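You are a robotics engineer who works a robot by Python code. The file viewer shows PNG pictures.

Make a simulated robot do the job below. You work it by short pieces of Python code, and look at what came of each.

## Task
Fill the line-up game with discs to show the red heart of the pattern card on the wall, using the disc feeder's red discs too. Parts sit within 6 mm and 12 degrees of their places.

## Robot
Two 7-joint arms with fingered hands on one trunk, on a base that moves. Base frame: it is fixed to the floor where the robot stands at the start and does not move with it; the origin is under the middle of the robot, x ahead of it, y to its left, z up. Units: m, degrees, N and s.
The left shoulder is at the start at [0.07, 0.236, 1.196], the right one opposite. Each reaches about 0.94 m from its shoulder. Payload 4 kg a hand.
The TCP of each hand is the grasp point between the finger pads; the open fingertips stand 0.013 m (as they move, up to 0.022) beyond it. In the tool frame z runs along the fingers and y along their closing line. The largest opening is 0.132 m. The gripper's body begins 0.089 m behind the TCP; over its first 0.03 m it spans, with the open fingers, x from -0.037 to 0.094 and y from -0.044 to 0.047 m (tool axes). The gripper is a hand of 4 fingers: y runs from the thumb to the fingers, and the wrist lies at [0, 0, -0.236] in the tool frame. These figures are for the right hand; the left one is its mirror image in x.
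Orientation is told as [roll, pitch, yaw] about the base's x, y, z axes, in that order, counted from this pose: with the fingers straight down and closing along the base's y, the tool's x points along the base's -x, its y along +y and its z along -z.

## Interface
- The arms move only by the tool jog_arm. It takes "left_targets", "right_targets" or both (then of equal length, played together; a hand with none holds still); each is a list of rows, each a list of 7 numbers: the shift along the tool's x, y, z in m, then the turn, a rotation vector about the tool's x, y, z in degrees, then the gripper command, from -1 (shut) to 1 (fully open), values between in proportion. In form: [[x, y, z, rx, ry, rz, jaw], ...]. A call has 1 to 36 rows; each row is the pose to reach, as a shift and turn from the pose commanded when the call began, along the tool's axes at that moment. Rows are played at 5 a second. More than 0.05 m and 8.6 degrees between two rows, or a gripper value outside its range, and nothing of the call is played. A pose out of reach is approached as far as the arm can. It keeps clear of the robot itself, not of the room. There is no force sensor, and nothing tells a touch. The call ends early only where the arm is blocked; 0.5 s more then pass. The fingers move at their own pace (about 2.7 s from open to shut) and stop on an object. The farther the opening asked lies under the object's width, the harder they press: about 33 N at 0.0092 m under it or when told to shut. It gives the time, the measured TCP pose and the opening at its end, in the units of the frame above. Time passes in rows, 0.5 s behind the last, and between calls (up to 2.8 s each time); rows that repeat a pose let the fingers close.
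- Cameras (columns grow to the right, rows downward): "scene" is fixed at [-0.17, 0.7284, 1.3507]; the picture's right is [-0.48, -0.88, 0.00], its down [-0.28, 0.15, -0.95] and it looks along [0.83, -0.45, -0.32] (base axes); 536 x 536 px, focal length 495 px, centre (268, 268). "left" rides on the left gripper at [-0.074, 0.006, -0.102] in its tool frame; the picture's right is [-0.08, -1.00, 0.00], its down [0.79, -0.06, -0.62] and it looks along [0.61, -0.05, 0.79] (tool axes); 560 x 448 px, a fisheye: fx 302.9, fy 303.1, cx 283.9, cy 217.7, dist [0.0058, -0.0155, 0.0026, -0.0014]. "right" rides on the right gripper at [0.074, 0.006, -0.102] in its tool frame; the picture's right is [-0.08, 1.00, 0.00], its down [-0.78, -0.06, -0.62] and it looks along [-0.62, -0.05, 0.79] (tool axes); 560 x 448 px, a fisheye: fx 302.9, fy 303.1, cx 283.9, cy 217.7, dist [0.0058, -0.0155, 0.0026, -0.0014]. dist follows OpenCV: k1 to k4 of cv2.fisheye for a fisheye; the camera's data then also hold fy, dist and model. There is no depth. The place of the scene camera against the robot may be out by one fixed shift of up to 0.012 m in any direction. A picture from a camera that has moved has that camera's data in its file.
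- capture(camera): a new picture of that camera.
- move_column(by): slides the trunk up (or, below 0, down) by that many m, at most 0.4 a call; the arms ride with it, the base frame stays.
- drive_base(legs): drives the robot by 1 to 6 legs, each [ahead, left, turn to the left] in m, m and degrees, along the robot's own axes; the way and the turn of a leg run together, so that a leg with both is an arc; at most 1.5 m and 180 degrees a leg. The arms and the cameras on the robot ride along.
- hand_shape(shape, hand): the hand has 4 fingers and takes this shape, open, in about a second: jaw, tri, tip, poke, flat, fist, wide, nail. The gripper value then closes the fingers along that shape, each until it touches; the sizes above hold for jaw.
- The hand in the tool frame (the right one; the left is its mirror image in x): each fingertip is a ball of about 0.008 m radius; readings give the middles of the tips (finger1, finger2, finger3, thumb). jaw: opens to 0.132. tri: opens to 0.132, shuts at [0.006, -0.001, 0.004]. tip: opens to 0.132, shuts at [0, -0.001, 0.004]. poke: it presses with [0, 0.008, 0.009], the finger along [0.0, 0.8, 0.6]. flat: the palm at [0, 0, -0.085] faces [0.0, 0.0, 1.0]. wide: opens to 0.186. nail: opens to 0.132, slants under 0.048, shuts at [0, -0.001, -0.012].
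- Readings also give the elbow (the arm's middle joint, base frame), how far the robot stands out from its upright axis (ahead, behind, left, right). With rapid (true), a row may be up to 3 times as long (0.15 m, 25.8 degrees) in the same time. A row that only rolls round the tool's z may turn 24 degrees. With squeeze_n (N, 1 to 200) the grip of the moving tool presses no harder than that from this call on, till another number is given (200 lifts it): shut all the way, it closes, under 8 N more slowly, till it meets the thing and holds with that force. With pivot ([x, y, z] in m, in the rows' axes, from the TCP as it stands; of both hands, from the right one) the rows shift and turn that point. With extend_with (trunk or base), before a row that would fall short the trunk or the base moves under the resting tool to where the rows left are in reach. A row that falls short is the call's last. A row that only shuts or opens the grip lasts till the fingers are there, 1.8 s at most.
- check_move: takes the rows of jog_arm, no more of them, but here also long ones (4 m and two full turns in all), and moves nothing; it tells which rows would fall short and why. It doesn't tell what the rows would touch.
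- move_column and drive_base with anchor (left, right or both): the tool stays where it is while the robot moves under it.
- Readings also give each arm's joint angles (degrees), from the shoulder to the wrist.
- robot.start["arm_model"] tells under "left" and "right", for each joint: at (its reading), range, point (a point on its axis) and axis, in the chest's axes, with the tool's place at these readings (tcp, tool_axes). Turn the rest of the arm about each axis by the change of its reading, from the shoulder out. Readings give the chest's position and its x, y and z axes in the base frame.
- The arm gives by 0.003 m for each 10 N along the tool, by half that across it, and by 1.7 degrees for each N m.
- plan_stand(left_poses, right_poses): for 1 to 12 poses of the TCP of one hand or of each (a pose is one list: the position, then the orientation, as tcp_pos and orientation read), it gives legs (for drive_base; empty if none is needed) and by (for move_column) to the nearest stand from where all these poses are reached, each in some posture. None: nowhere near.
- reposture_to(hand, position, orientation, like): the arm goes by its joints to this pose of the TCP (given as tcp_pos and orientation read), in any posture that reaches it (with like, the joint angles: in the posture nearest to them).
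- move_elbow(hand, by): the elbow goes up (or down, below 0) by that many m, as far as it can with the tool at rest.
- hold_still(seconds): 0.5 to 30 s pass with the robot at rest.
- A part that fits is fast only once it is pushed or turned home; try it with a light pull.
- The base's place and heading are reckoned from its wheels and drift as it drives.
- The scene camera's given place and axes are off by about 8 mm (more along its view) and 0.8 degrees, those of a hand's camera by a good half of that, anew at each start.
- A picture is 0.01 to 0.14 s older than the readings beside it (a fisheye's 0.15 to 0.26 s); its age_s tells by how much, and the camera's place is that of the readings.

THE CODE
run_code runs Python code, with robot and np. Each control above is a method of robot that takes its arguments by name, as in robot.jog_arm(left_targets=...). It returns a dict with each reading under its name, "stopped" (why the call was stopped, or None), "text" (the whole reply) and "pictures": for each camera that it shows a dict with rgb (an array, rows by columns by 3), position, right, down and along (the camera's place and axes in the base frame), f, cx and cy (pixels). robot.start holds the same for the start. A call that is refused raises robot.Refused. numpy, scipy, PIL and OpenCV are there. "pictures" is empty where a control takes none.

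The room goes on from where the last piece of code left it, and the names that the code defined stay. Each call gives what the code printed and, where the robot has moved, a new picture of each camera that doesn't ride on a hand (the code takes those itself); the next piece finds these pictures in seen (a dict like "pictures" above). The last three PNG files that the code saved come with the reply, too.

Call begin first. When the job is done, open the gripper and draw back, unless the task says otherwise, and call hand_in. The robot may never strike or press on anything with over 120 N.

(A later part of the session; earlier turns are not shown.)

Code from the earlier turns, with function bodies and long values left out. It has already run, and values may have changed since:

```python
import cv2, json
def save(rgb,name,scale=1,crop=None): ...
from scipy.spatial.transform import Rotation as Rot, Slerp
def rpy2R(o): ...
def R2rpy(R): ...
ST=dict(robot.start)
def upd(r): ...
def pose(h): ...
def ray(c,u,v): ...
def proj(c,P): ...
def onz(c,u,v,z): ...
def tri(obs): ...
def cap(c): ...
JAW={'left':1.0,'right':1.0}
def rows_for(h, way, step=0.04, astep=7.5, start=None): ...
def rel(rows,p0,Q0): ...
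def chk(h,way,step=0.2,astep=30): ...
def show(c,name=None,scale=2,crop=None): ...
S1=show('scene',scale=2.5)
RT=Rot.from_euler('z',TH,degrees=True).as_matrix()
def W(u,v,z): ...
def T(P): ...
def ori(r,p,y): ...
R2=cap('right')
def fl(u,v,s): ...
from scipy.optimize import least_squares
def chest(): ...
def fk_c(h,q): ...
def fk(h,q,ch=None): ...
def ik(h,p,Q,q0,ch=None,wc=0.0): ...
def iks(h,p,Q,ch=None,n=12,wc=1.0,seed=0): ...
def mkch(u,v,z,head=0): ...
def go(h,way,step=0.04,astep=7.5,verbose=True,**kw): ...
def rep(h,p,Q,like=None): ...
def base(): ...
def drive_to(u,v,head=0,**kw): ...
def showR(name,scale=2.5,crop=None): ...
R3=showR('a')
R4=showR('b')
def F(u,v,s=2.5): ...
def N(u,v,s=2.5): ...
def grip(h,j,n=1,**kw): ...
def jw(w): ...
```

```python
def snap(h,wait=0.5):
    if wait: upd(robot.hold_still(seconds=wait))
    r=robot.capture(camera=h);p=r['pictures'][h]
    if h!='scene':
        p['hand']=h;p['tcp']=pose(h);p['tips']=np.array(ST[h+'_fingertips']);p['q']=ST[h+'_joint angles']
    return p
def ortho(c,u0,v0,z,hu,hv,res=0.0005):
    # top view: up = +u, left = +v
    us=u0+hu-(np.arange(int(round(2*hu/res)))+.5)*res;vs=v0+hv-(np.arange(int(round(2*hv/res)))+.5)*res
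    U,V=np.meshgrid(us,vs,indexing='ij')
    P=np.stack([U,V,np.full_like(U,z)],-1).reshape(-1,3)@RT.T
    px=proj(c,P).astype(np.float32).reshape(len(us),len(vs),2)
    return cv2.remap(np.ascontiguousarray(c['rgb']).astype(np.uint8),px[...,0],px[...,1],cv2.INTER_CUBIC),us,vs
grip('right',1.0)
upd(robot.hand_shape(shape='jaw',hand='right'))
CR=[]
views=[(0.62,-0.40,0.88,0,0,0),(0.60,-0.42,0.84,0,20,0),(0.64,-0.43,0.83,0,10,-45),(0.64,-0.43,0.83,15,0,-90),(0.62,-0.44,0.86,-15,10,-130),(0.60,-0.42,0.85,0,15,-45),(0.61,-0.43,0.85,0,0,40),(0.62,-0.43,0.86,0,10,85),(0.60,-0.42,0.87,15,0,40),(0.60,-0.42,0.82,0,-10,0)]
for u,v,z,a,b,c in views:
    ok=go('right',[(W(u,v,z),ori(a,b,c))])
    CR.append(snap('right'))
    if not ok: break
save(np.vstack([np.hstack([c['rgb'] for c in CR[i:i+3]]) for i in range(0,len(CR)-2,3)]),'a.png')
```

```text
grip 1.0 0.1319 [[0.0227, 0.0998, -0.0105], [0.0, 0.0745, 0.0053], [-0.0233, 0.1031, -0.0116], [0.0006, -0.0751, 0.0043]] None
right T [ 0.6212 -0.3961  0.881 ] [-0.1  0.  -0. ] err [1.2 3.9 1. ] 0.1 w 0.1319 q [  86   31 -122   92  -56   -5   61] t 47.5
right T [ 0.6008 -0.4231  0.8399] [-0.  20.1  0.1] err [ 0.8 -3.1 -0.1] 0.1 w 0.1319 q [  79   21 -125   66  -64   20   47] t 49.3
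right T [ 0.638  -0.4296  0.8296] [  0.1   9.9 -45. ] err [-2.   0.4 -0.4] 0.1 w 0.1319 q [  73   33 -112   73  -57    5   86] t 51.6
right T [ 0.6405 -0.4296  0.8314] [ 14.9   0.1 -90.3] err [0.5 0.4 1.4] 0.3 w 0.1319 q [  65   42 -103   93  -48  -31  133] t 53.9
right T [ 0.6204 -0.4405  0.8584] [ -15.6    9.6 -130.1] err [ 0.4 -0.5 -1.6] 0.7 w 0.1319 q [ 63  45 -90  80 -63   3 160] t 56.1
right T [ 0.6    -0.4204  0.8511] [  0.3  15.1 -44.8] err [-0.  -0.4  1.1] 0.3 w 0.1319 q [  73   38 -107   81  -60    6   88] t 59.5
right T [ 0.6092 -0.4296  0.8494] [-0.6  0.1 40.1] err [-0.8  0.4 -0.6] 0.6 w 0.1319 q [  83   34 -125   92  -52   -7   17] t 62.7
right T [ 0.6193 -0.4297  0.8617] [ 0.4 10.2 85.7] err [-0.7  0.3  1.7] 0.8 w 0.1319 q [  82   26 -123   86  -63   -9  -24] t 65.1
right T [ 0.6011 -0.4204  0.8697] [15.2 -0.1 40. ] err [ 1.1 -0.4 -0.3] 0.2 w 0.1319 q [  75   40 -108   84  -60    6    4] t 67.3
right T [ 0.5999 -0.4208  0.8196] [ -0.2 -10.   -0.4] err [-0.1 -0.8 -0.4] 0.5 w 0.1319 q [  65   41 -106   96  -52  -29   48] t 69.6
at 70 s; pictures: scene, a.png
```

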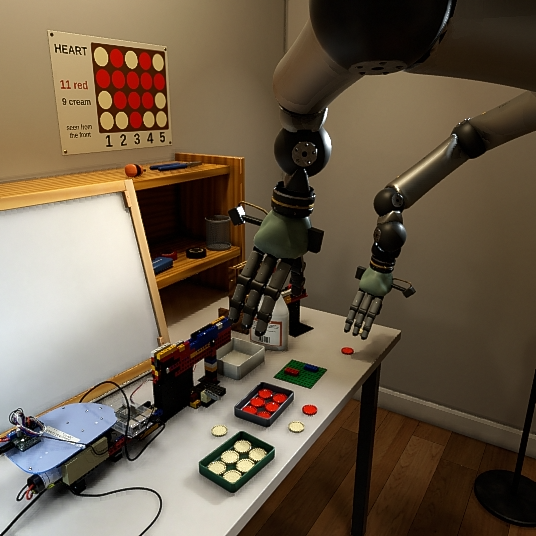

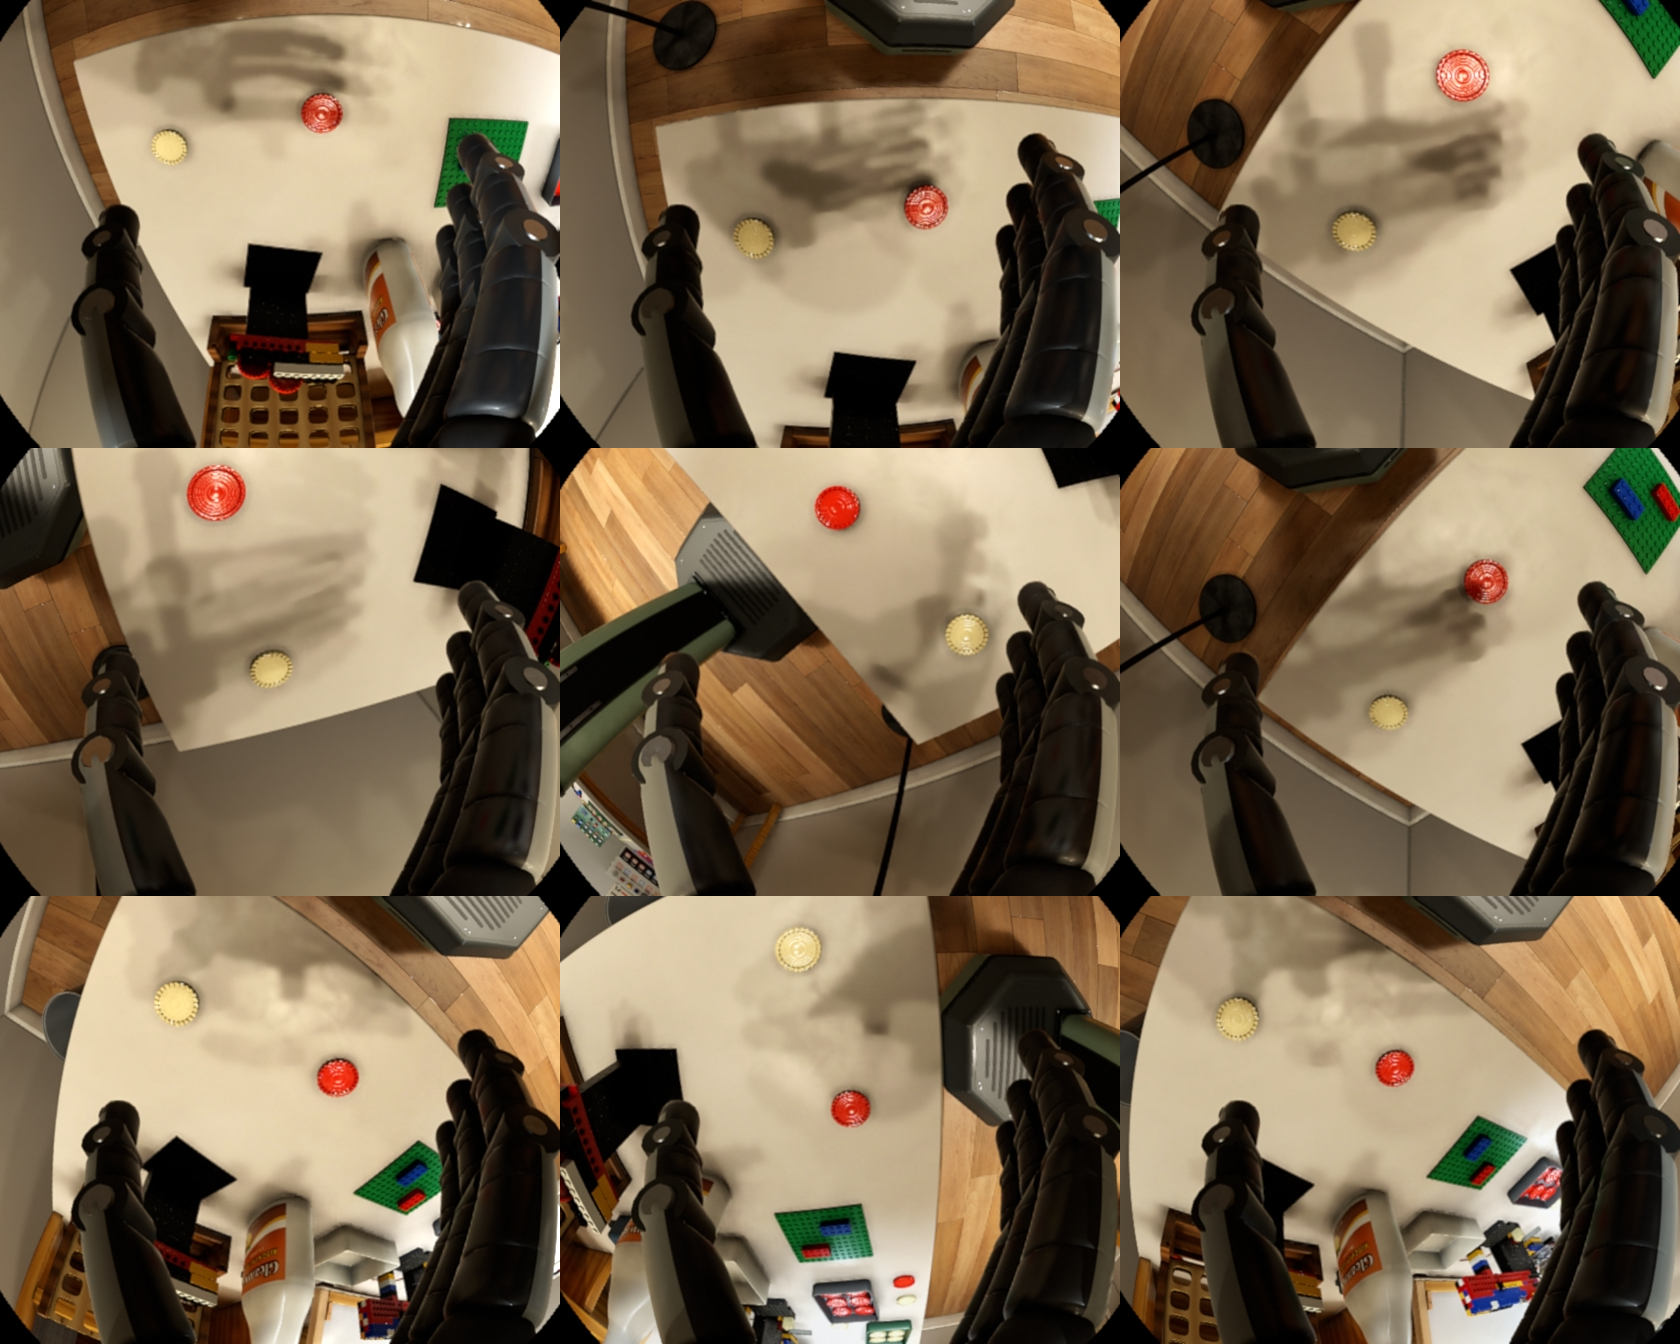

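```python
from scipy import ndimage as ndi
def blob(c,u,v,z,half=0.032,res=0.00025,dbg=None):
    im,us,vs=ortho(c,u,v,z,half,half,res)
    f=cv2.GaussianBlur(im.astype(np.float32),(0,0),2)
    ch=(f[...,0]-f[...,2])/(f.sum(-1)+30)
    border=np.r_[ch[:6].ravel(),ch[-6:].ravel(),ch[:,:6].ravel(),ch[:,-6:].ravel()]
    bg=np.median(border);n=len(us);fg=np.percentile(ch[n//2-30:n//2+30,n//2-30:n//2+30],60)
    m=ch>bg+(fg-bg)*0.45
    m=ndi.binary_opening(ndi.binary_fill_holes(ndi.binary_closing(m,iterations=4)),iterations=10)
    lab,k=ndi.label(m)
    if k==0 or lab[n//2,n//2]==0: return None
    m=lab==lab[n//2,n//2]
    cn=max(cv2.findContours(m.astype(np.uint8),cv2.RETR_EXTERNAL,cv2.CHAIN_APPROX_NONE)[0],key=len)
    hull=cv2.convexHull(cn);M=cv2.moments(hull);x,y=M['m10']/M['m00'],M['m01']/M['m00']
    (_, _),(a,b),_=cv2.fitEllipse(cn)
    if dbg is not None:
        d=im.copy();cv2.polylines(d,[hull],True,(0,0,255),1);dbg.append(d)
    return np.array([us[0]-y*res,vs[0]-x*res,z]),a*res,b*res
g={'r':[0.632,-0.358],'c':[0.652,-0.487]}
dbg=[];OBS=[]
for k,(u,v) in g.items():
    for i,c in enumerate(CR):
        b=blob(c,u,v,0.744,dbg=dbg)
        print(k,i,b)
        if b: OBS.append((i,k,proj(c,W(*b[0]))[0],b[1]))
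while len(dbg)%5: dbg.append(dbg[0]*0)
save(np.vstack([np.hstack(dbg[i:i+5]) for i in range(0,len(dbg),5)]),'a.png')
for c in CR[:3]:
    p,Q=c['tcp'];print(Q.T@(c['position']-p),Q.T@c['along'],Q.T@c['right'])
```

```text
r 0 (array([ 0.6273, -0.3658,  0.744 ]), 0.02633039474487305, 0.03545448684692383)
r 1 (array([ 0.6322, -0.3644,  0.744 ]), 0.034538215637207034, 0.03603679275512695)
r 2 (array([ 0.6322, -0.3667,  0.744 ]), 0.03463607406616211, 0.03577630615234375)
r 3 (array([ 0.629 , -0.3677,  0.744 ]), 0.0345996208190918, 0.03554874801635742)
r 4 (array([ 0.6328, -0.3708,  0.744 ]), 0.03057340431213379, 0.034138885498046875)
r 5 (array([ 0.6336, -0.3663,  0.744 ]), 0.03357927703857422, 0.036098079681396486)
r 6 (array([ 0.6261, -0.3657,  0.744 ]), 0.032347991943359376, 0.03438251876831055)
r 7 (array([ 0.6266, -0.3665,  0.744 ]), 0.02774557685852051, 0.03525677871704102)
r 8 (array([ 0.6284, -0.3675,  0.744 ]), 0.03336410522460938, 0.0341529655456543)
r 9 (array([ 0.6302, -0.3643,  0.744 ]), 0.03425078582763672, 0.03496084976196289)
c 0 (array([ 0.6446, -0.5004,  0.744 ]), 0.03534821701049805, 0.03606567001342773)
c 1 (array([ 0.6494, -0.5006,  0.744 ]), 0.03377701187133789, 0.03568767166137695)
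c 2 (array([ 0.6494, -0.5021,  0.744 ]), 0.03348810577392578, 0.03565407180786133)
c 3 (array([ 0.6477, -0.5029,  0.744 ]), 0.033775535583496094, 0.03668535614013672)
c 4 (array([ 0.6441, -0.4917,  0.744 ]), 0.03971877670288086, 0.06437595367431641)
c 5 (array([ 0.6497, -0.5014,  0.744 ]), 0.03499234390258789, 0.03516863632202148)
c 6 (array([ 0.6444, -0.5017,  0.744 ]), 0.03434685516357422, 0.036722824096679686)
c 7 (array([ 0.6446, -0.5017,  0.744 ]), 0.035482524871826175, 0.038218982696533205)
c 8 (array([ 0.6455, -0.5026,  0.744 ]), 0.03302043151855469, 0.04071443557739258)
c 9 (array([ 0.6478, -0.5017,  0.744 ]), 0.034678417205810545, 0.03946978759765625)
[ 0.0742  0.0069 -0.1023] [-0.6142 -0.0482  0.7877] [-0.0794  0.9969 -0.0008]
[ 0.0742  0.0062 -0.1028] [-0.6162 -0.045   0.7863] [-0.0772  0.997  -0.0035]
[ 0.0732  0.0064 -0.1018] [-0.6156 -0.0493  0.7866] [-0.079   0.9969  0.0006]
at 70 s; pictures: a.png
```

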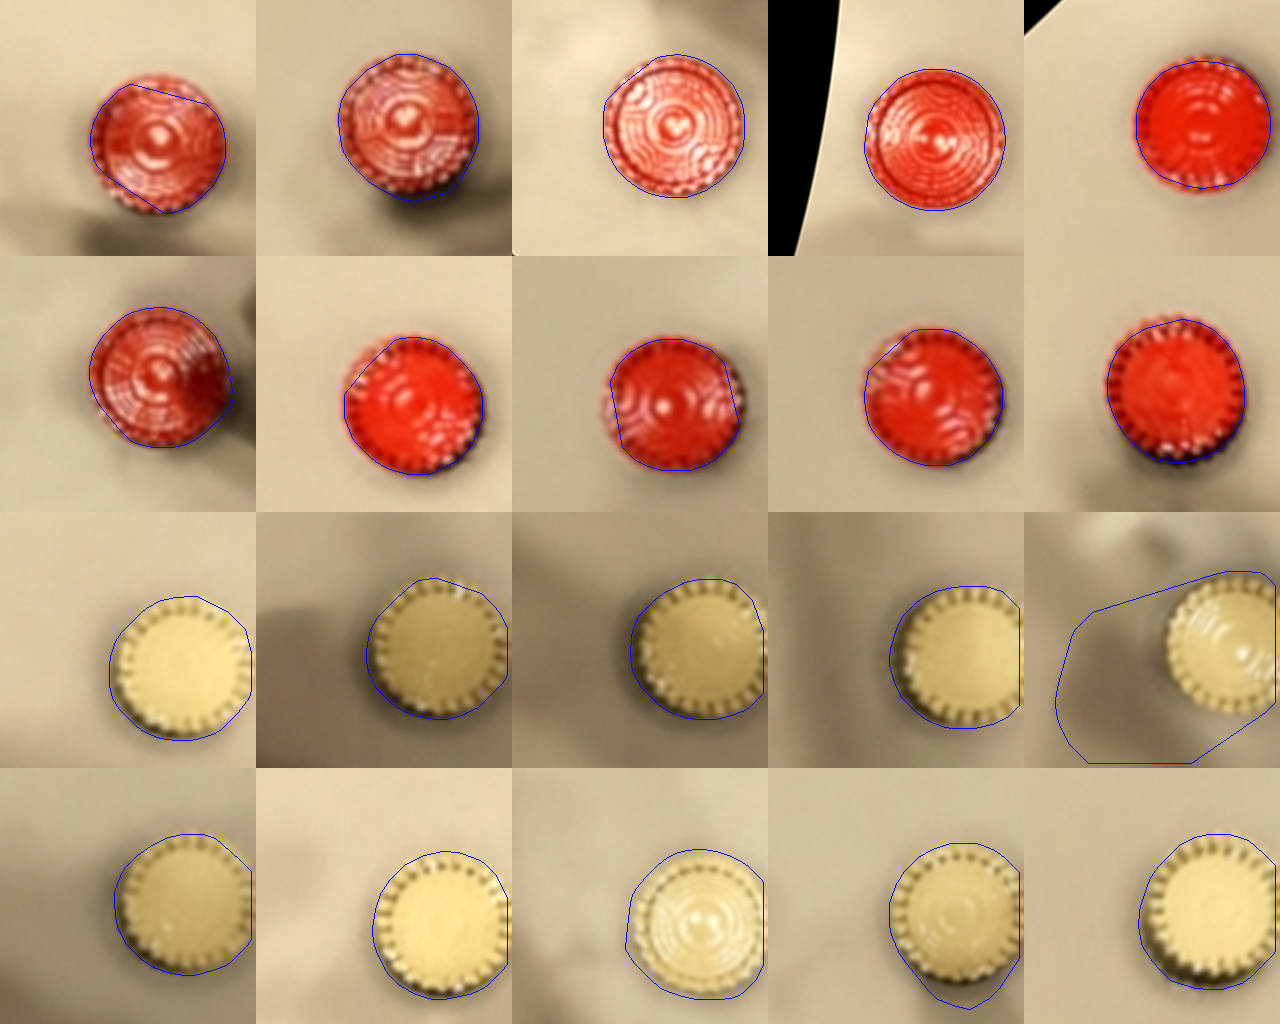

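```python
im,us,vs=ortho(CR[3],0.629,-0.3677,0.744,0.025,0.025,0.00025)
gr=im.astype(np.float32).mean(-1)
th=np.arange(192)*2*np.pi/192
for rr in np.arange(0.012,0.0185,0.0005):
    s=ndi.map_coordinates(gr,[99.5+rr/0.00025*np.sin(th),99.5+rr/0.00025*np.cos(th)],order=1)
    A=np.abs(np.fft.rfft(s))/96;k=10+np.argmax(A[10:]);print(round(rr,4),k,A[k].round(1),s.mean().round())
im,us,vs=ortho(CR[5],0.6497,-0.5018,0.744,0.025,0.025,0.00025)
gr=im.astype(np.float32).mean(-1)
for rr in np.arange(0.012,0.0185,0.0005):
    s=ndi.map_coordinates(gr,[99.5+rr/0.00025*np.sin(th),99.5+rr/0.00025*np.cos(th)],order=1)
    A=np.abs(np.fft.rfft(s))/96;k=10+np.argmax(A[10:]);print(round(rr,4),k,A[k].round(1),s.mean().round())
r1=robot.capture(camera='right');print(r1.keys())
print(pose('right'),r1['pictures']['right']['position'],CR[-1]['position'])
```

```text
0.012 15 6.4 135.0
0.0125 15 3.7 136.0
0.013 21 3.2 136.0
0.0135 19 3.9 121.0
0.014 30 2.2 92.0
0.0145 23 3.6 85.0
0.015 23 6.0 107.0
0.0155 23 8.2 126.0
0.016 23 8.1 126.0
0.0165 24 13.0 117.0
0.017 24 10.3 123.0
0.0175 24 3.9 146.0
0.018 10 1.5 165.0
0.012 19 1.7 157.0
0.0125 19 2.5 155.0
0.013 19 2.9 152.0
0.0135 23 3.8 147.0
0.014 23 5.6 141.0
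0.0145 23 6.8 135.0
0.015 25 7.1 130.0
0.0155 25 7.5 124.0
0.016 25 6.9 118.0
0.0165 24 6.4 115.0
0.017 24 5.7 116.0
0.0175 24 4.4 118.0
0.018 24 3.0 122.0
dict_keys(['stopped', 'text', 'taken', 'pictures'])
(array([ 0.7293, -0.0643,  0.8185]), array([[-0.8546, -0.497 ,  0.1507],
       [-0.4894,  0.8678,  0.0863],
       [-0.1736, -0.    , -0.9848]])) [ 0.6474 -0.1033  0.9061] [ 0.6474 -0.1033  0.9061]
at 70 s; pictures: none, as the robot has not moved
```

```python
from scipy.signal import fftconvolve
def ringk(r,res,sig=0.0008):
    n=int((r+3*sig)/res)+1;y,x=np.mgrid[-n:n+1,-n:n+1]*res
    k=np.exp(-(np.hypot(x,y)-r)**2/2/sig**2);return k*np.exp(24j*np.arctan2(y,x))/k.sum()
def ring(c,u,v,z,srch=0.008,r=0.0156,res=0.00025,dbg=None):
    half=srch+0.021
    im,us,vs=ortho(c,u,v,z,half,half,res)
    f=im.astype(np.float32);gr=np.log(0.6*f[...,0]+0.3*f[...,1]+0.1*f[...,2]+20)
    gr=gr-cv2.GaussianBlur(gr,(0,0),0.002/res)
    gr=gr/np.sqrt(cv2.GaussianBlur(gr**2,(0,0),0.002/res)+0.03**2)
    s=np.abs(fftconvolve(gr,ringk(r,res),'same'))
    U,V=np.meshgrid(us,vs,indexing='ij');s2=s*(np.hypot(U-u,V-v)<srch)
    i,j=np.unravel_index(np.argmax(s2),s.shape)
    di=0.5*(s[i-1,j]-s[i+1,j])/(s[i-1,j]-2*s[i,j]+s[i+1,j]);dj=0.5*(s[i,j-1]-s[i,j+1])/(s[i,j-1]-2*s[i,j]+s[i,j+1])
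    di,dj=np.clip([di,dj],-1,1)
    if dbg is not None:
        d=im.copy();cv2.circle(d,(int(j),int(i)),int(r/res),(0,0,255),1);cv2.circle(d,(int(j),int(i)),2,(0,0,255),-1);dbg.append(d)
    return np.array([us[0]-(i+di)*res,vs[0]-(j+dj)*res,z]),float(s[i,j])
def tile(ims,name,n=5,scale=1):
    ims=list(ims)
    while len(ims)%n: ims.append(ims[0]*0)
    save(np.vstack([np.hstack(ims[i:i+n]) for i in range(0,len(ims),n)]),name,scale)
g={'r':[0.630,-0.367],'c':[0.647,-0.502]}
dbg=[];OBS=[]
for k,(u,v) in g.items():
    for i,c in enumerate(CR):
        b,s=ring(c,u,v,0.746,dbg=dbg)
        print(k,i,b,round(s,2))
        OBS.append((i,k,proj(c,W(*b))[0],s))
tile(dbg,'a.png')
def corr(c,x):
    # x: shift (camera axes) and turn (camera axes)
    d=dict(c);C=np.array([c['right'],c['down'],c['along']]).T
    C=Rot.from_matrix(C).as_matrix()
    C2=C@Rot.from_rotvec(x[3:6]).as_matrix()
    d['position']=np.array(c['position'])+C@x[:3];d['right'],d['down'],d['along']=C2.T;return d
def calib(CS,OBS,g,z0=0.746):
    ks=list(g)
    def f(x):
        out=[]
        for i,k,px,s in OBS:
            P=x[6+3*ks.index(k):9+3*ks.index(k)]
            out+=list(proj(corr(CS[i],x),W(*P))[0]-px)
        return np.r_[out,x[:3]/0.005*0.7,x[3:6]/0.008*0.7]
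    x0=np.r_[np.zeros(6),np.array([[*g[k],z0] for k in ks]).ravel()]
    r=least_squares(f,x0,loss='soft_l1',x_scale=0.001)
    cov=np.linalg.inv(r.jac.T@r.jac)
    print('shift mm',r.x[:3]*1000,'turn deg',np.degrees(r.x[3:6]));print(r.x[6:].reshape(-1,3));print('sd',np.sqrt(np.diag(cov))*1000)
    print(np.round(f(r.x)[:-6].reshape(-1,2).T,1));return r.x
xr=calib(CR,OBS,g)
```

```text
r 0 [ 0.6267 -0.3655  0.746 ] 0.36
r 1 [ 0.6321 -0.3646  0.746 ] 0.43
r 2 [ 0.6318 -0.3668  0.746 ] 0.29
r 3 [ 0.6289 -0.3666  0.746 ] 0.15
r 4 [ 0.6339 -0.3714  0.746 ] 0.3
r 5 [ 0.6325 -0.3657  0.746 ] 0.25
r 6 [ 0.6258 -0.3664  0.746 ] 0.33
r 7 [ 0.6268 -0.3676  0.746 ] 0.31
r 8 [ 0.628  -0.3682  0.746 ] 0.27
r 9 [ 0.6293 -0.3645  0.746 ] 0.4
c 0 [ 0.6441 -0.5003  0.746 ] 0.41
c 1 [ 0.6494 -0.5004  0.746 ] 0.48
c 2 [ 0.6494 -0.5024  0.746 ] 0.48
c 3 [ 0.6474 -0.5042  0.746 ] 0.51
c 4 [ 0.6512 -0.5064  0.746 ] 0.43
c 5 [ 0.6496 -0.5014  0.746 ] 0.39
c 6 [ 0.6437 -0.5021  0.746 ] 0.51
c 7 [ 0.6438 -0.5025  0.746 ] 0.28
c 8 [ 0.6464 -0.5029  0.746 ] 0.49
c 9 [ 0.6474 -0.5024  0.746 ] 0.53
shift mm [-1.4696 -6.2313 11.238 ] turn deg [-0.6024 -0.4038 -0.1218]
[[ 0.629  -0.37    0.7417]
 [ 0.6457 -0.5006  0.743 ]]
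sd [1.6042 2.0222 1.5614 8.4459 7.1511 5.8651 0.5191 0.8132 2.0616 0.5792
 1.0075 2.0136]
[[-0.1 -0.3  0.6  0.3 -0.4  0.  -0.3  1.  -0.  -0.  -0.1 -0.1 -0.3 -0.2
  -0.6  0.3 -0.   0.1 -0.7  1.1]
 [ 0.8 -0.3 -1.7  0.5 -0.3  1.3  0.9 -0.4 -0.1 -1.   1.  -0.1 -0.6 -0.3
   0.4  1.1  1.4 -0.5 -0.2 -0.8]]
at 70 s; pictures: a.png
```

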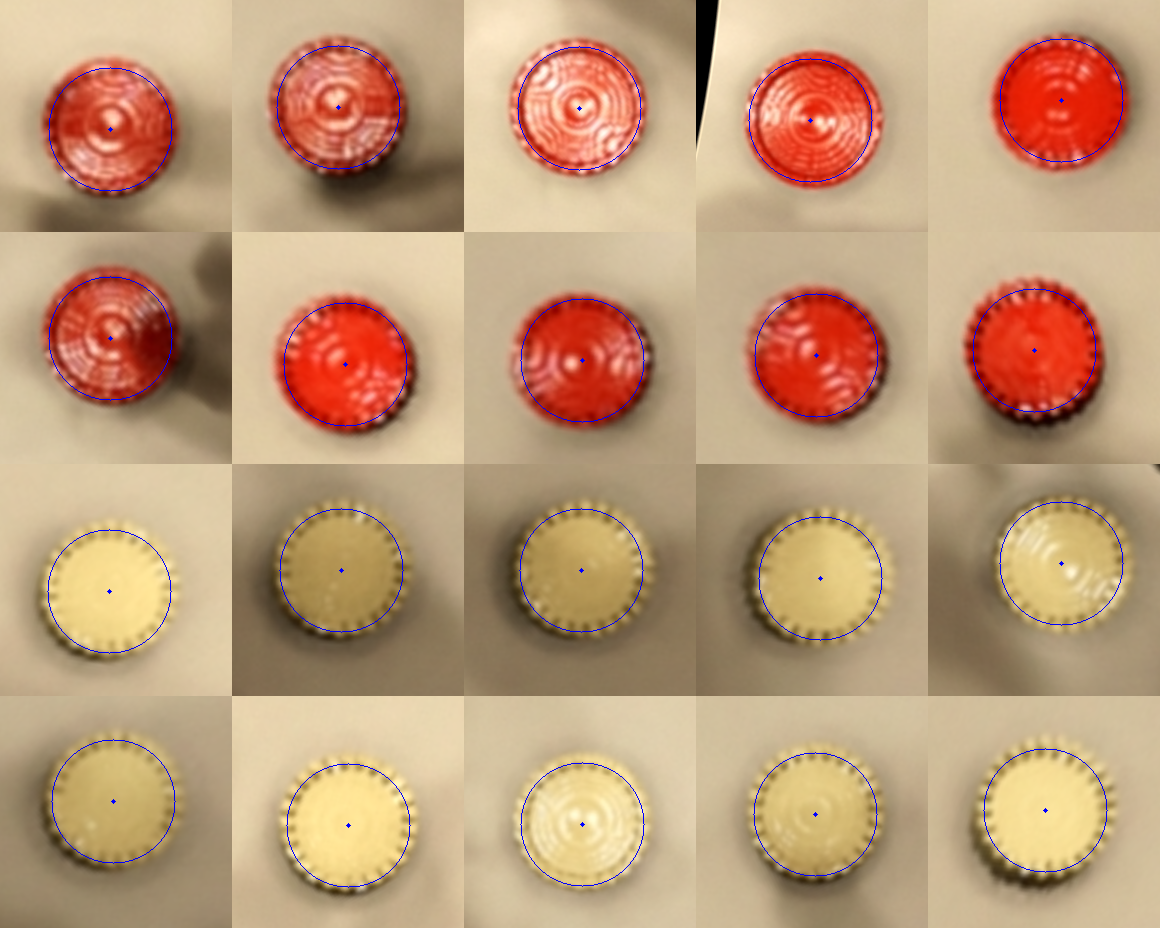

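```python
def drawball(im,c,P,r,col,s):
    o=np.array(c['position']);d=P-o;L=np.linalg.norm(d);d/=L
    a=np.cross(d,[0.3,0.5,0.8]);a/=np.linalg.norm(a);b=np.cross(d,a)
    t=np.linspace(0,2*np.pi,40);rr=r*L/np.sqrt(L*L-r*r)
    px=proj(c,P+rr*(np.outer(np.cos(t),a)+np.outer(np.sin(t),b)))
    cv2.polylines(im,[np.round((px+.5)*s-.5).astype(np.int32)],True,col,1)
def big(c,s): return cv2.resize(np.asarray(c['rgb']).astype(np.uint8),None,fx=s,fy=s,interpolation=cv2.INTER_CUBIC)
go('right',[(W(0.63,-0.42,0.83),ori(0,10,0))])
upd(robot.hand_shape(shape='tip',hand='right'))
grip('right',jw(0.04))
c=snap('right');im=big(c,4);p,Q=c['tcp']
for t in c['tips']:
    drawball(im,c,p+Q@t,0.008,(255,0,0),4);drawball(im,corr(c,xr),p+Q@t,0.008,(0,255,0),4)
save(im[400:1400,500:1900],'a.png');TIP1=c
upd(robot.hand_shape(shape='nail',hand='right'))
grip('right',jw(0.04))
c=snap('right');im=big(c,4);p,Q=c['tcp']
for t in c['tips']:
    drawball(im,c,p+Q@t,0.008,(255,0,0),4);drawball(im,corr(c,xr),p+Q@t,0.008,(0,255,0),4)
save(im[400:1400,500:1900],'b.png');TIP2=c
```

```text
right T [ 0.628  -0.4194  0.8299] [ 0.1 10.1 -0. ] err [-2.   0.6 -0.1] 0.1 w 0.1319 q [  69   28 -103   68  -70   -2   41] t 71.1
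grip -0.394 0.0406 [[0.0227, 0.1009, -0.0114], [0.0007, 0.0274, 0.0052], [-0.0228, 0.1033, -0.0126], [0.0003, -0.0304, 0.0034]] None
grip -0.394 0.0334 [[0.024, 0.0986, -0.0082], [0.0003, 0.0174, -0.015], [-0.0233, 0.0999, -0.0097], [0.0, -0.027, -0.0129]] None
at 79 s; pictures: scene, a.png, b.png
```

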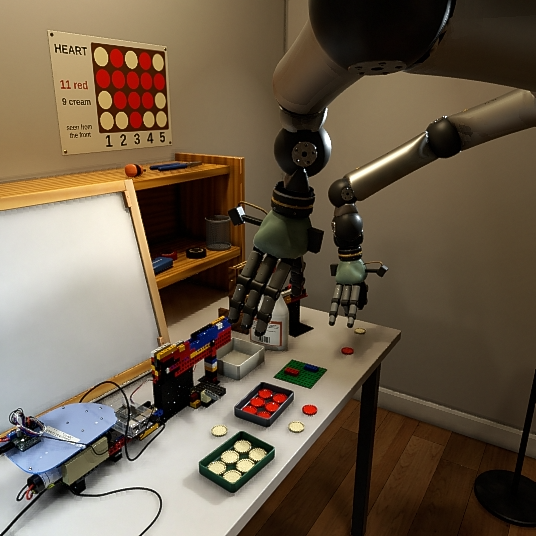

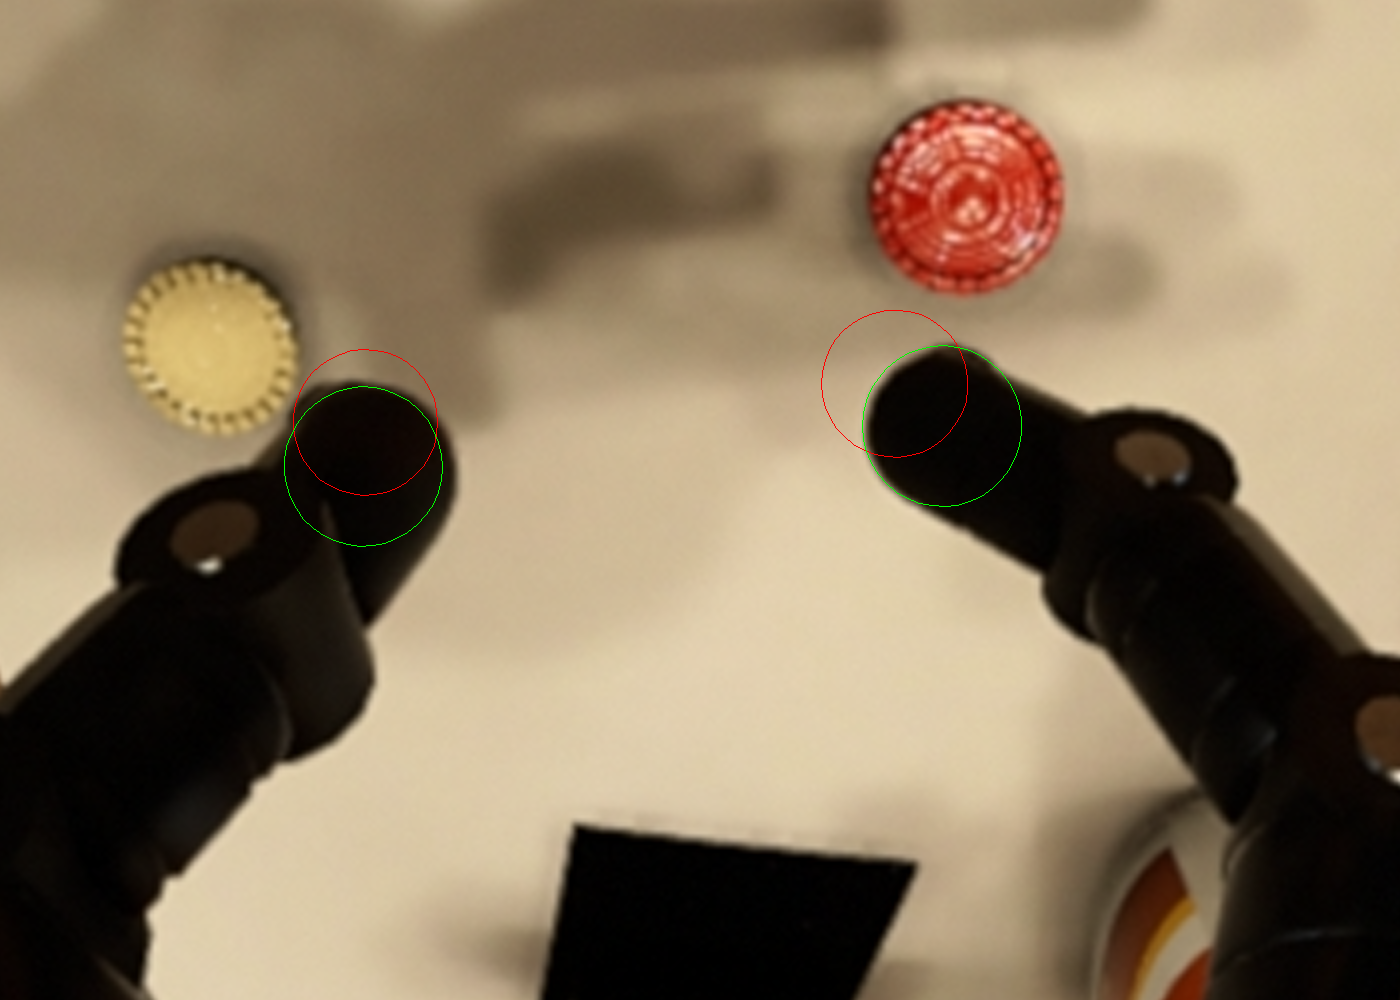

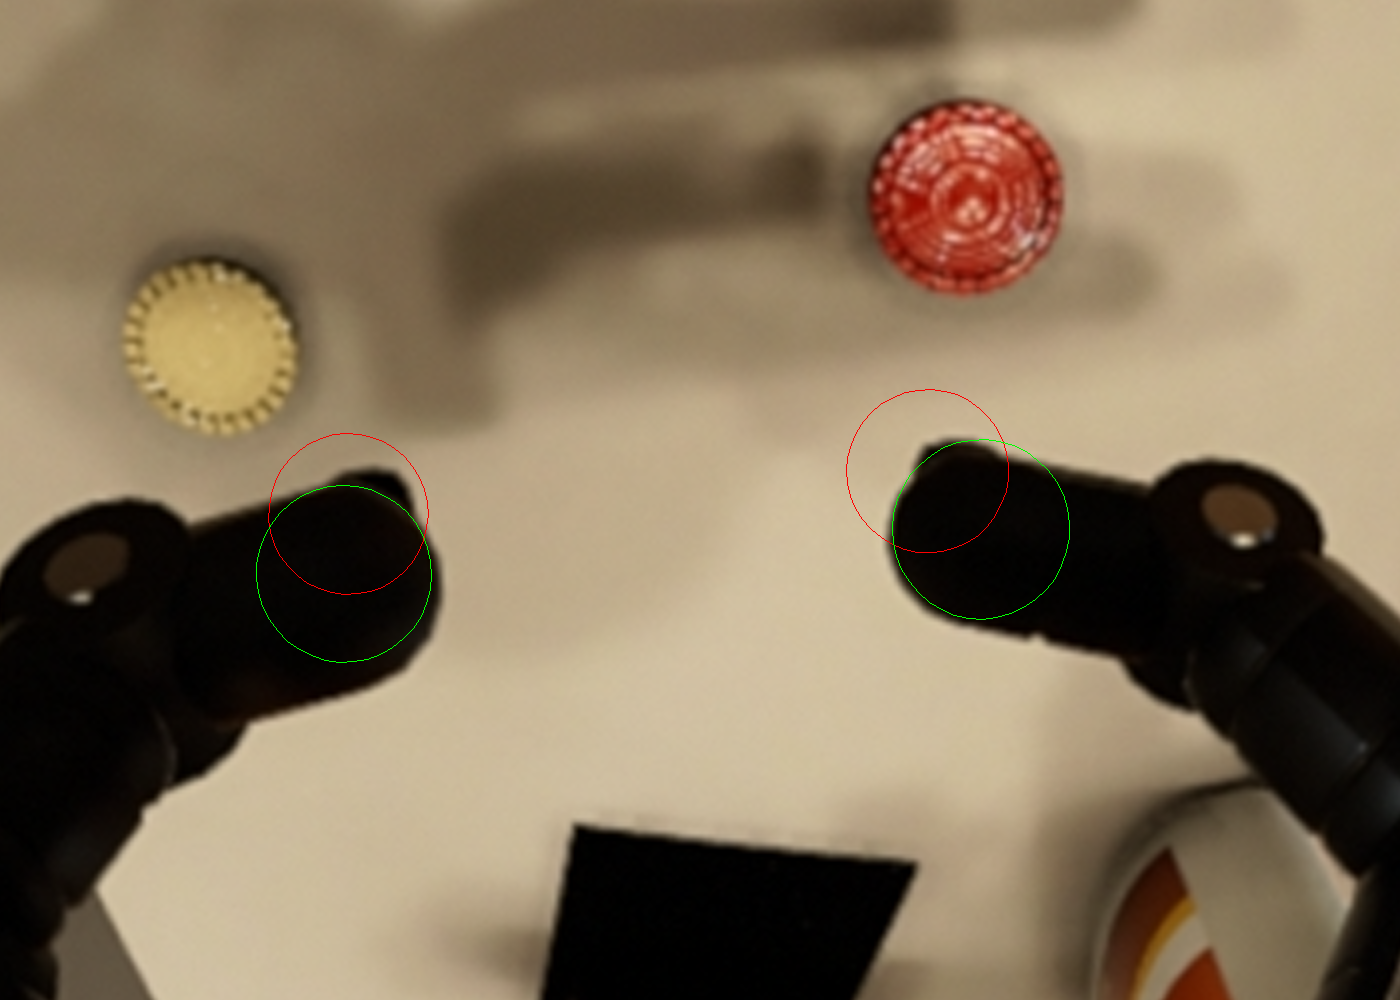

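```python
go('right',[(W(0.60,-0.48,0.95),ori(0,0,0))])
CL=[]
views=[(0.60,0.0,0.90,0,-20,0),(0.60,-0.03,0.84,0,-30,0),(0.59,-0.04,0.83,0,0,0),(0.60,-0.02,0.84,0,0,45),(0.61,-0.01,0.85,-15,0,90),(0.62,0.0,0.85,0,10,140),(0.61,-0.02,0.87,15,0,90),(0.60,-0.02,0.86,0,-15,30),(0.60,-0.03,0.84,0,0,-30),(0.66,0.03,0.86,0,-35,0)]
for u,v,z,a,b,c in views:
    ok=go('left',[(W(u,v,z),ori(a,b,c))])
    CL.append(snap('left'))
    if not ok: break
tile([c['rgb'] for c in CL],'a.png',4)
```

```text
right T [ 0.5995 -0.4805  0.9511] [ 0.4 -0.4 -0.1] err [-0.5 -0.5  1.1] 0.6 w 0.0399 q [ 78  51 -98 103 -74 -11  51] t 80.5
left T [0.6015 0.005  0.9002] [  0.2 -20.   -0.1] err [1.5 5.  0.2] 0.2 w 0.1315 q [  80   45 -117  114  -51  -38 -119] t 82.6
left T [ 0.5996 -0.032   0.8427] [ -0.2 -30.1   0.1] err [-0.4 -2.   2.7] 0.2 w 0.1315 q [  71   39 -123  109  -29  -54 -130] t 84.2
left T [ 0.5886 -0.0417  0.8276] [0.  0.1 0.2] err [-1.4 -1.7 -2.4] 0.2 w 0.1315 q [  72   30 -112   90  -59  -15 -121] t 86.3
left T [ 0.5996 -0.0211  0.8423] [ 0.1  0.  44.8] err [-0.4 -1.1  2.3] 0.2 w 0.1315 q [  68   34 -102   89  -65  -18  -82] t 88.5
left T [ 0.6102 -0.0113  0.8485] [-15.1   0.1  89.8] err [ 0.2 -1.3 -1.5] 0.2 w 0.1315 q [ 61  42 -97 101 -56 -37 -42] t 90.9
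left T [ 0.6219 -0.0006  0.851 ] [  0.   10.3 140.1] err [ 1.9 -0.6  1. ] 0.3 w 0.1315 q [ 56  44 -85  94 -60 -25  -1] t 93.3
left T [ 0.6091 -0.0186  0.8695] [14.9  0.  90.1] err [-0.9  1.4 -0.5] 0.1 w 0.1315 q [  74   26 -106   73  -74    4  -42] t 95.9
left T [ 0.5981 -0.0212  0.86  ] [  0.  -14.8  30.1] err [-1.9 -1.2  0. ] 0.2 w 0.1315 q [  82   28 -124  102  -57  -29  -77] t 98.6
left T [ 0.6014 -0.028   0.8397] [  0.2   0.1 -30. ] err [ 1.4  2.  -0.3] 0.2 w 0.1315 q [  83   27 -127   92  -50   -7 -146] t 101.3
left T [0.6612 0.0288 0.8595] [ -0.2 -35.    0. ] err [ 1.2 -1.2 -0.5] 0.2 w 0.1315 q [  77   45 -129  105  -16  -47 -141] t 103.7
at 104 s; pictures: scene
```

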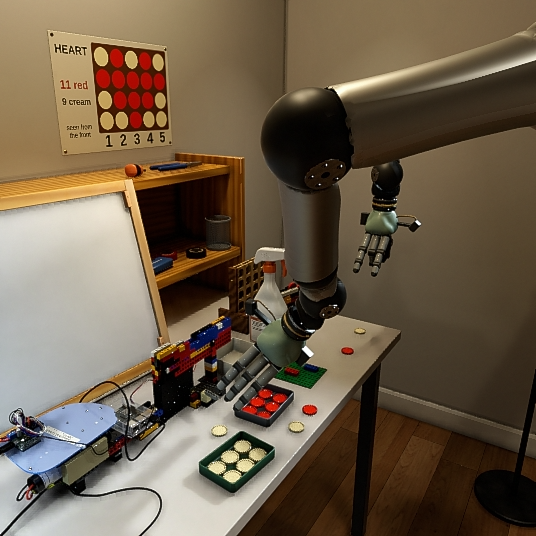

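```python
def grid(im,us,vs,step=0.02):
    im=im.copy();res=us[0]-us[1]
    for u in np.arange(np.ceil(us[-1]/step)*step,us[0],step):
        y=int(round((us[0]-u)/res));cv2.line(im,(0,y),(12,y),(0,0,255),1);cv2.putText(im,'%.2f'%u,(14,y+4),0,0.4,(0,0,255),1)
    for v in np.arange(np.ceil(vs[-1]/step)*step,vs[0],step):
        x=int(round((vs[0]-v)/res));cv2.line(im,(x,0),(x,12),(0,0,255),1);cv2.putText(im,'%.2f'%v,(x-16,24),0,0.4,(0,0,255),1)
    return im
save(grid(*ortho(CL[0],0.66,0.02,0.743,0.12,0.2,0.0003)),'a.png')
save(grid(*ortho(CL[9],0.66,0.02,0.743,0.12,0.2,0.0003)),'b.png')
tile([c['rgb'] for c in CL[:9]],'c.png',3)
```

```text
at 104 s; pictures: a.png, b.png, c.png
```

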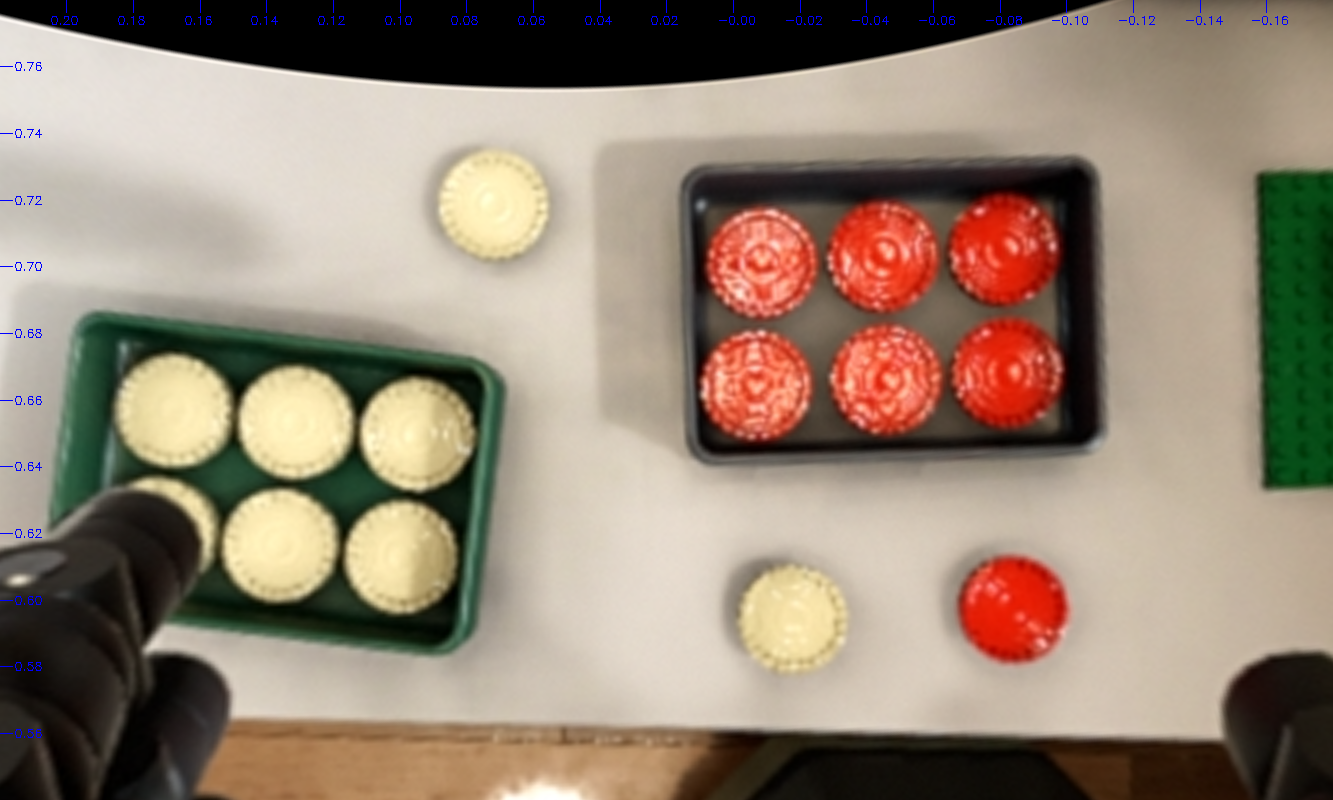

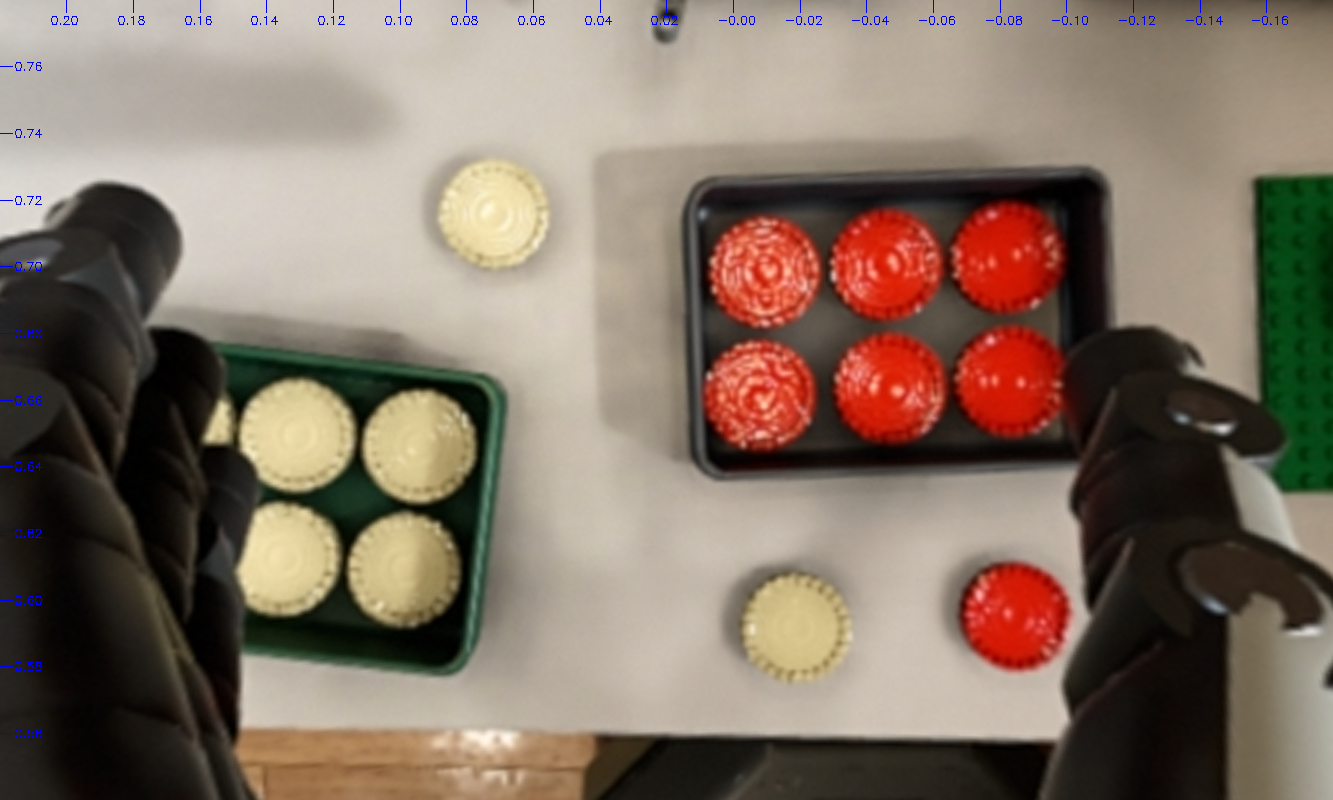

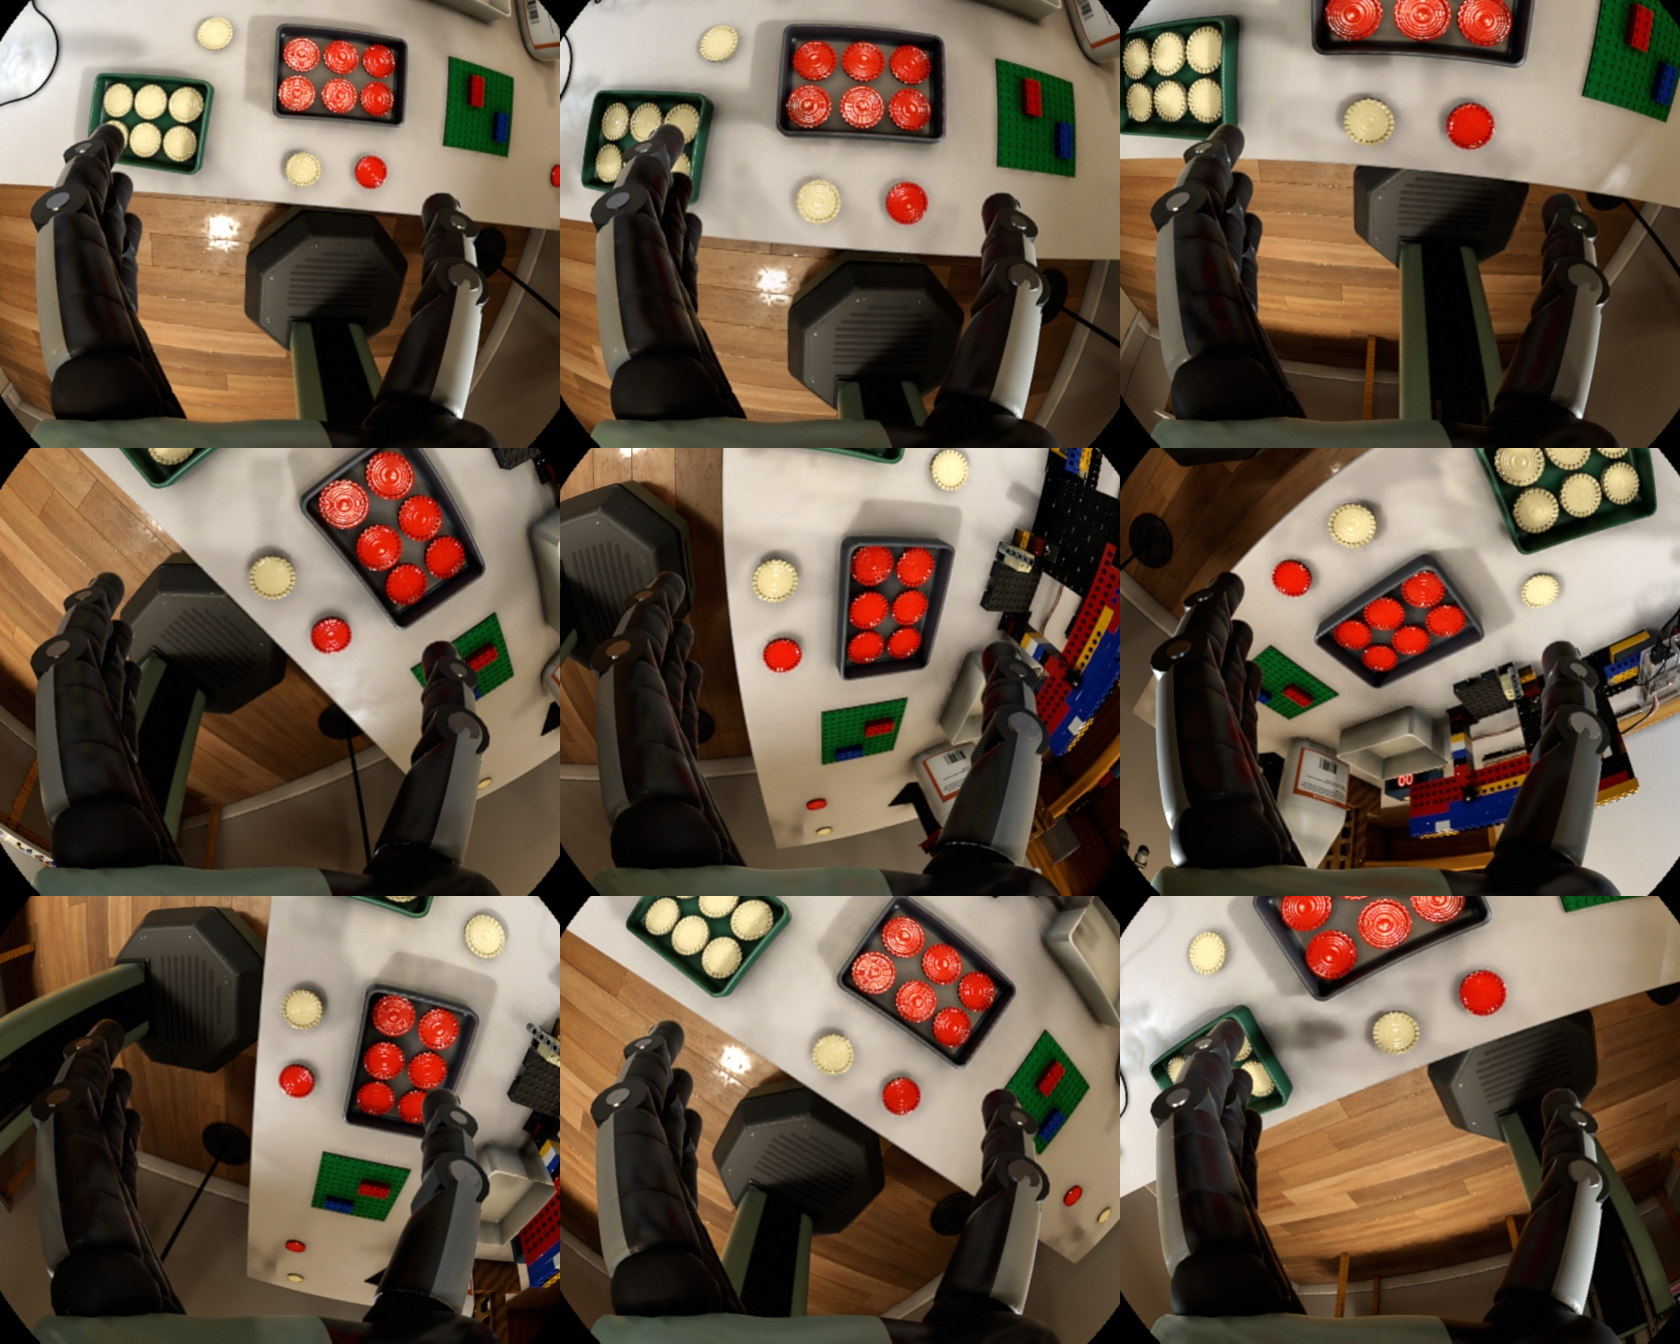

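```python
gL={'c1':[0.593,-0.018],'r1':[0.597,-0.084],'c2':[0.717,0.072],
 'ra':[0.700,-0.009],'rb':[0.702,-0.045],'rc':[0.704,-0.082],'rd':[0.663,-0.008],'re':[0.665,-0.046],'rf':[0.667,-0.083],
 'ca':[0.655,0.167],'cb':[0.651,0.131],'cc':[0.648,0.094],'ce':[0.614,0.135],'cf':[0.611,0.099]}
def handmask(CS):
    mx=np.max([c['rgb'].astype(np.float32).mean(-1) for c in CS],0)
    sd=np.std([c['rgb'].astype(np.float32).mean(-1) for c in CS],0)
    return mx,sd
OBL=[];dbg=[]
for k,(u,v) in gL.items():
    for i,c in enumerate(CL):
        px=proj(c,W(u,v,0.744))[0]
        if not(25<px[0]<535 and 22<px[1]<400): continue
        if (px[0]<160 and px[1]>110) or (px[0]>400 and px[1]>175): continue
        b,s=ring(c,u,v,0.744,srch=0.007,r=0.015)
        if s>0.3: OBL.append((i,k,proj(c,W(*b))[0],s))
from collections import Counter
cnt=Counter(o[1] for o in OBL);print(cnt)
gL2={k:v for k,v in gL.items() if cnt[k]>=2}
OBL=[o for o in OBL if o[1] in gL2];print(list(gL2))
xl=calib(CL,OBL,gL2,0.744)
```

```text
Counter({'c1': 8, 'ra': 4, 'c2': 3, 'rb': 3, 'rc': 2, 'rf': 2, 'r1': 1, 're': 1})
['c1', 'c2', 'ra', 'rb', 'rc', 'rf']
shift mm [2.4997 0.7099 3.9121] turn deg [0.1226 0.1436 0.3015]
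[[ 0.5927 -0.0211  0.742 ]
 [ 0.7158  0.0671  0.7448]
 [ 0.6975 -0.012   0.7475]
 [ 0.699  -0.0471  0.7475]
 [ 0.6992 -0.0798  0.7523]
 [ 0.6651 -0.0834  0.7477]]
sd [1.7951 1.9713 1.4921 8.3201 7.4416 6.7678 0.4797 0.417  2.1768 2.1311
 1.3119 2.3198 1.6097 0.7289 2.5009 1.7575 1.2772 3.6561 2.0657 2.9118
 5.6079 1.1339 1.554  3.1411]
[[-0.5 -0.  -1.2  0.6 -0.8  1.5  0.5  0.4 -0.9  0.1  1.2 -0.4  0.5 -0.4
  -0.2 -0.7 -0.   1.4 -0.4  0.3 -0.1  0.2]
 [ 0.  -0.2 -0.8  1.4 -0.3  0.3  0.1 -0.5 -0.2  0.3 -0.2  0.1 -0.3 -0.2
   0.4  0.3 -0.3  0.4  0.1 -0.3  0.1 -0. ]]
at 104 s; pictures: none, as the robot has not moved
```

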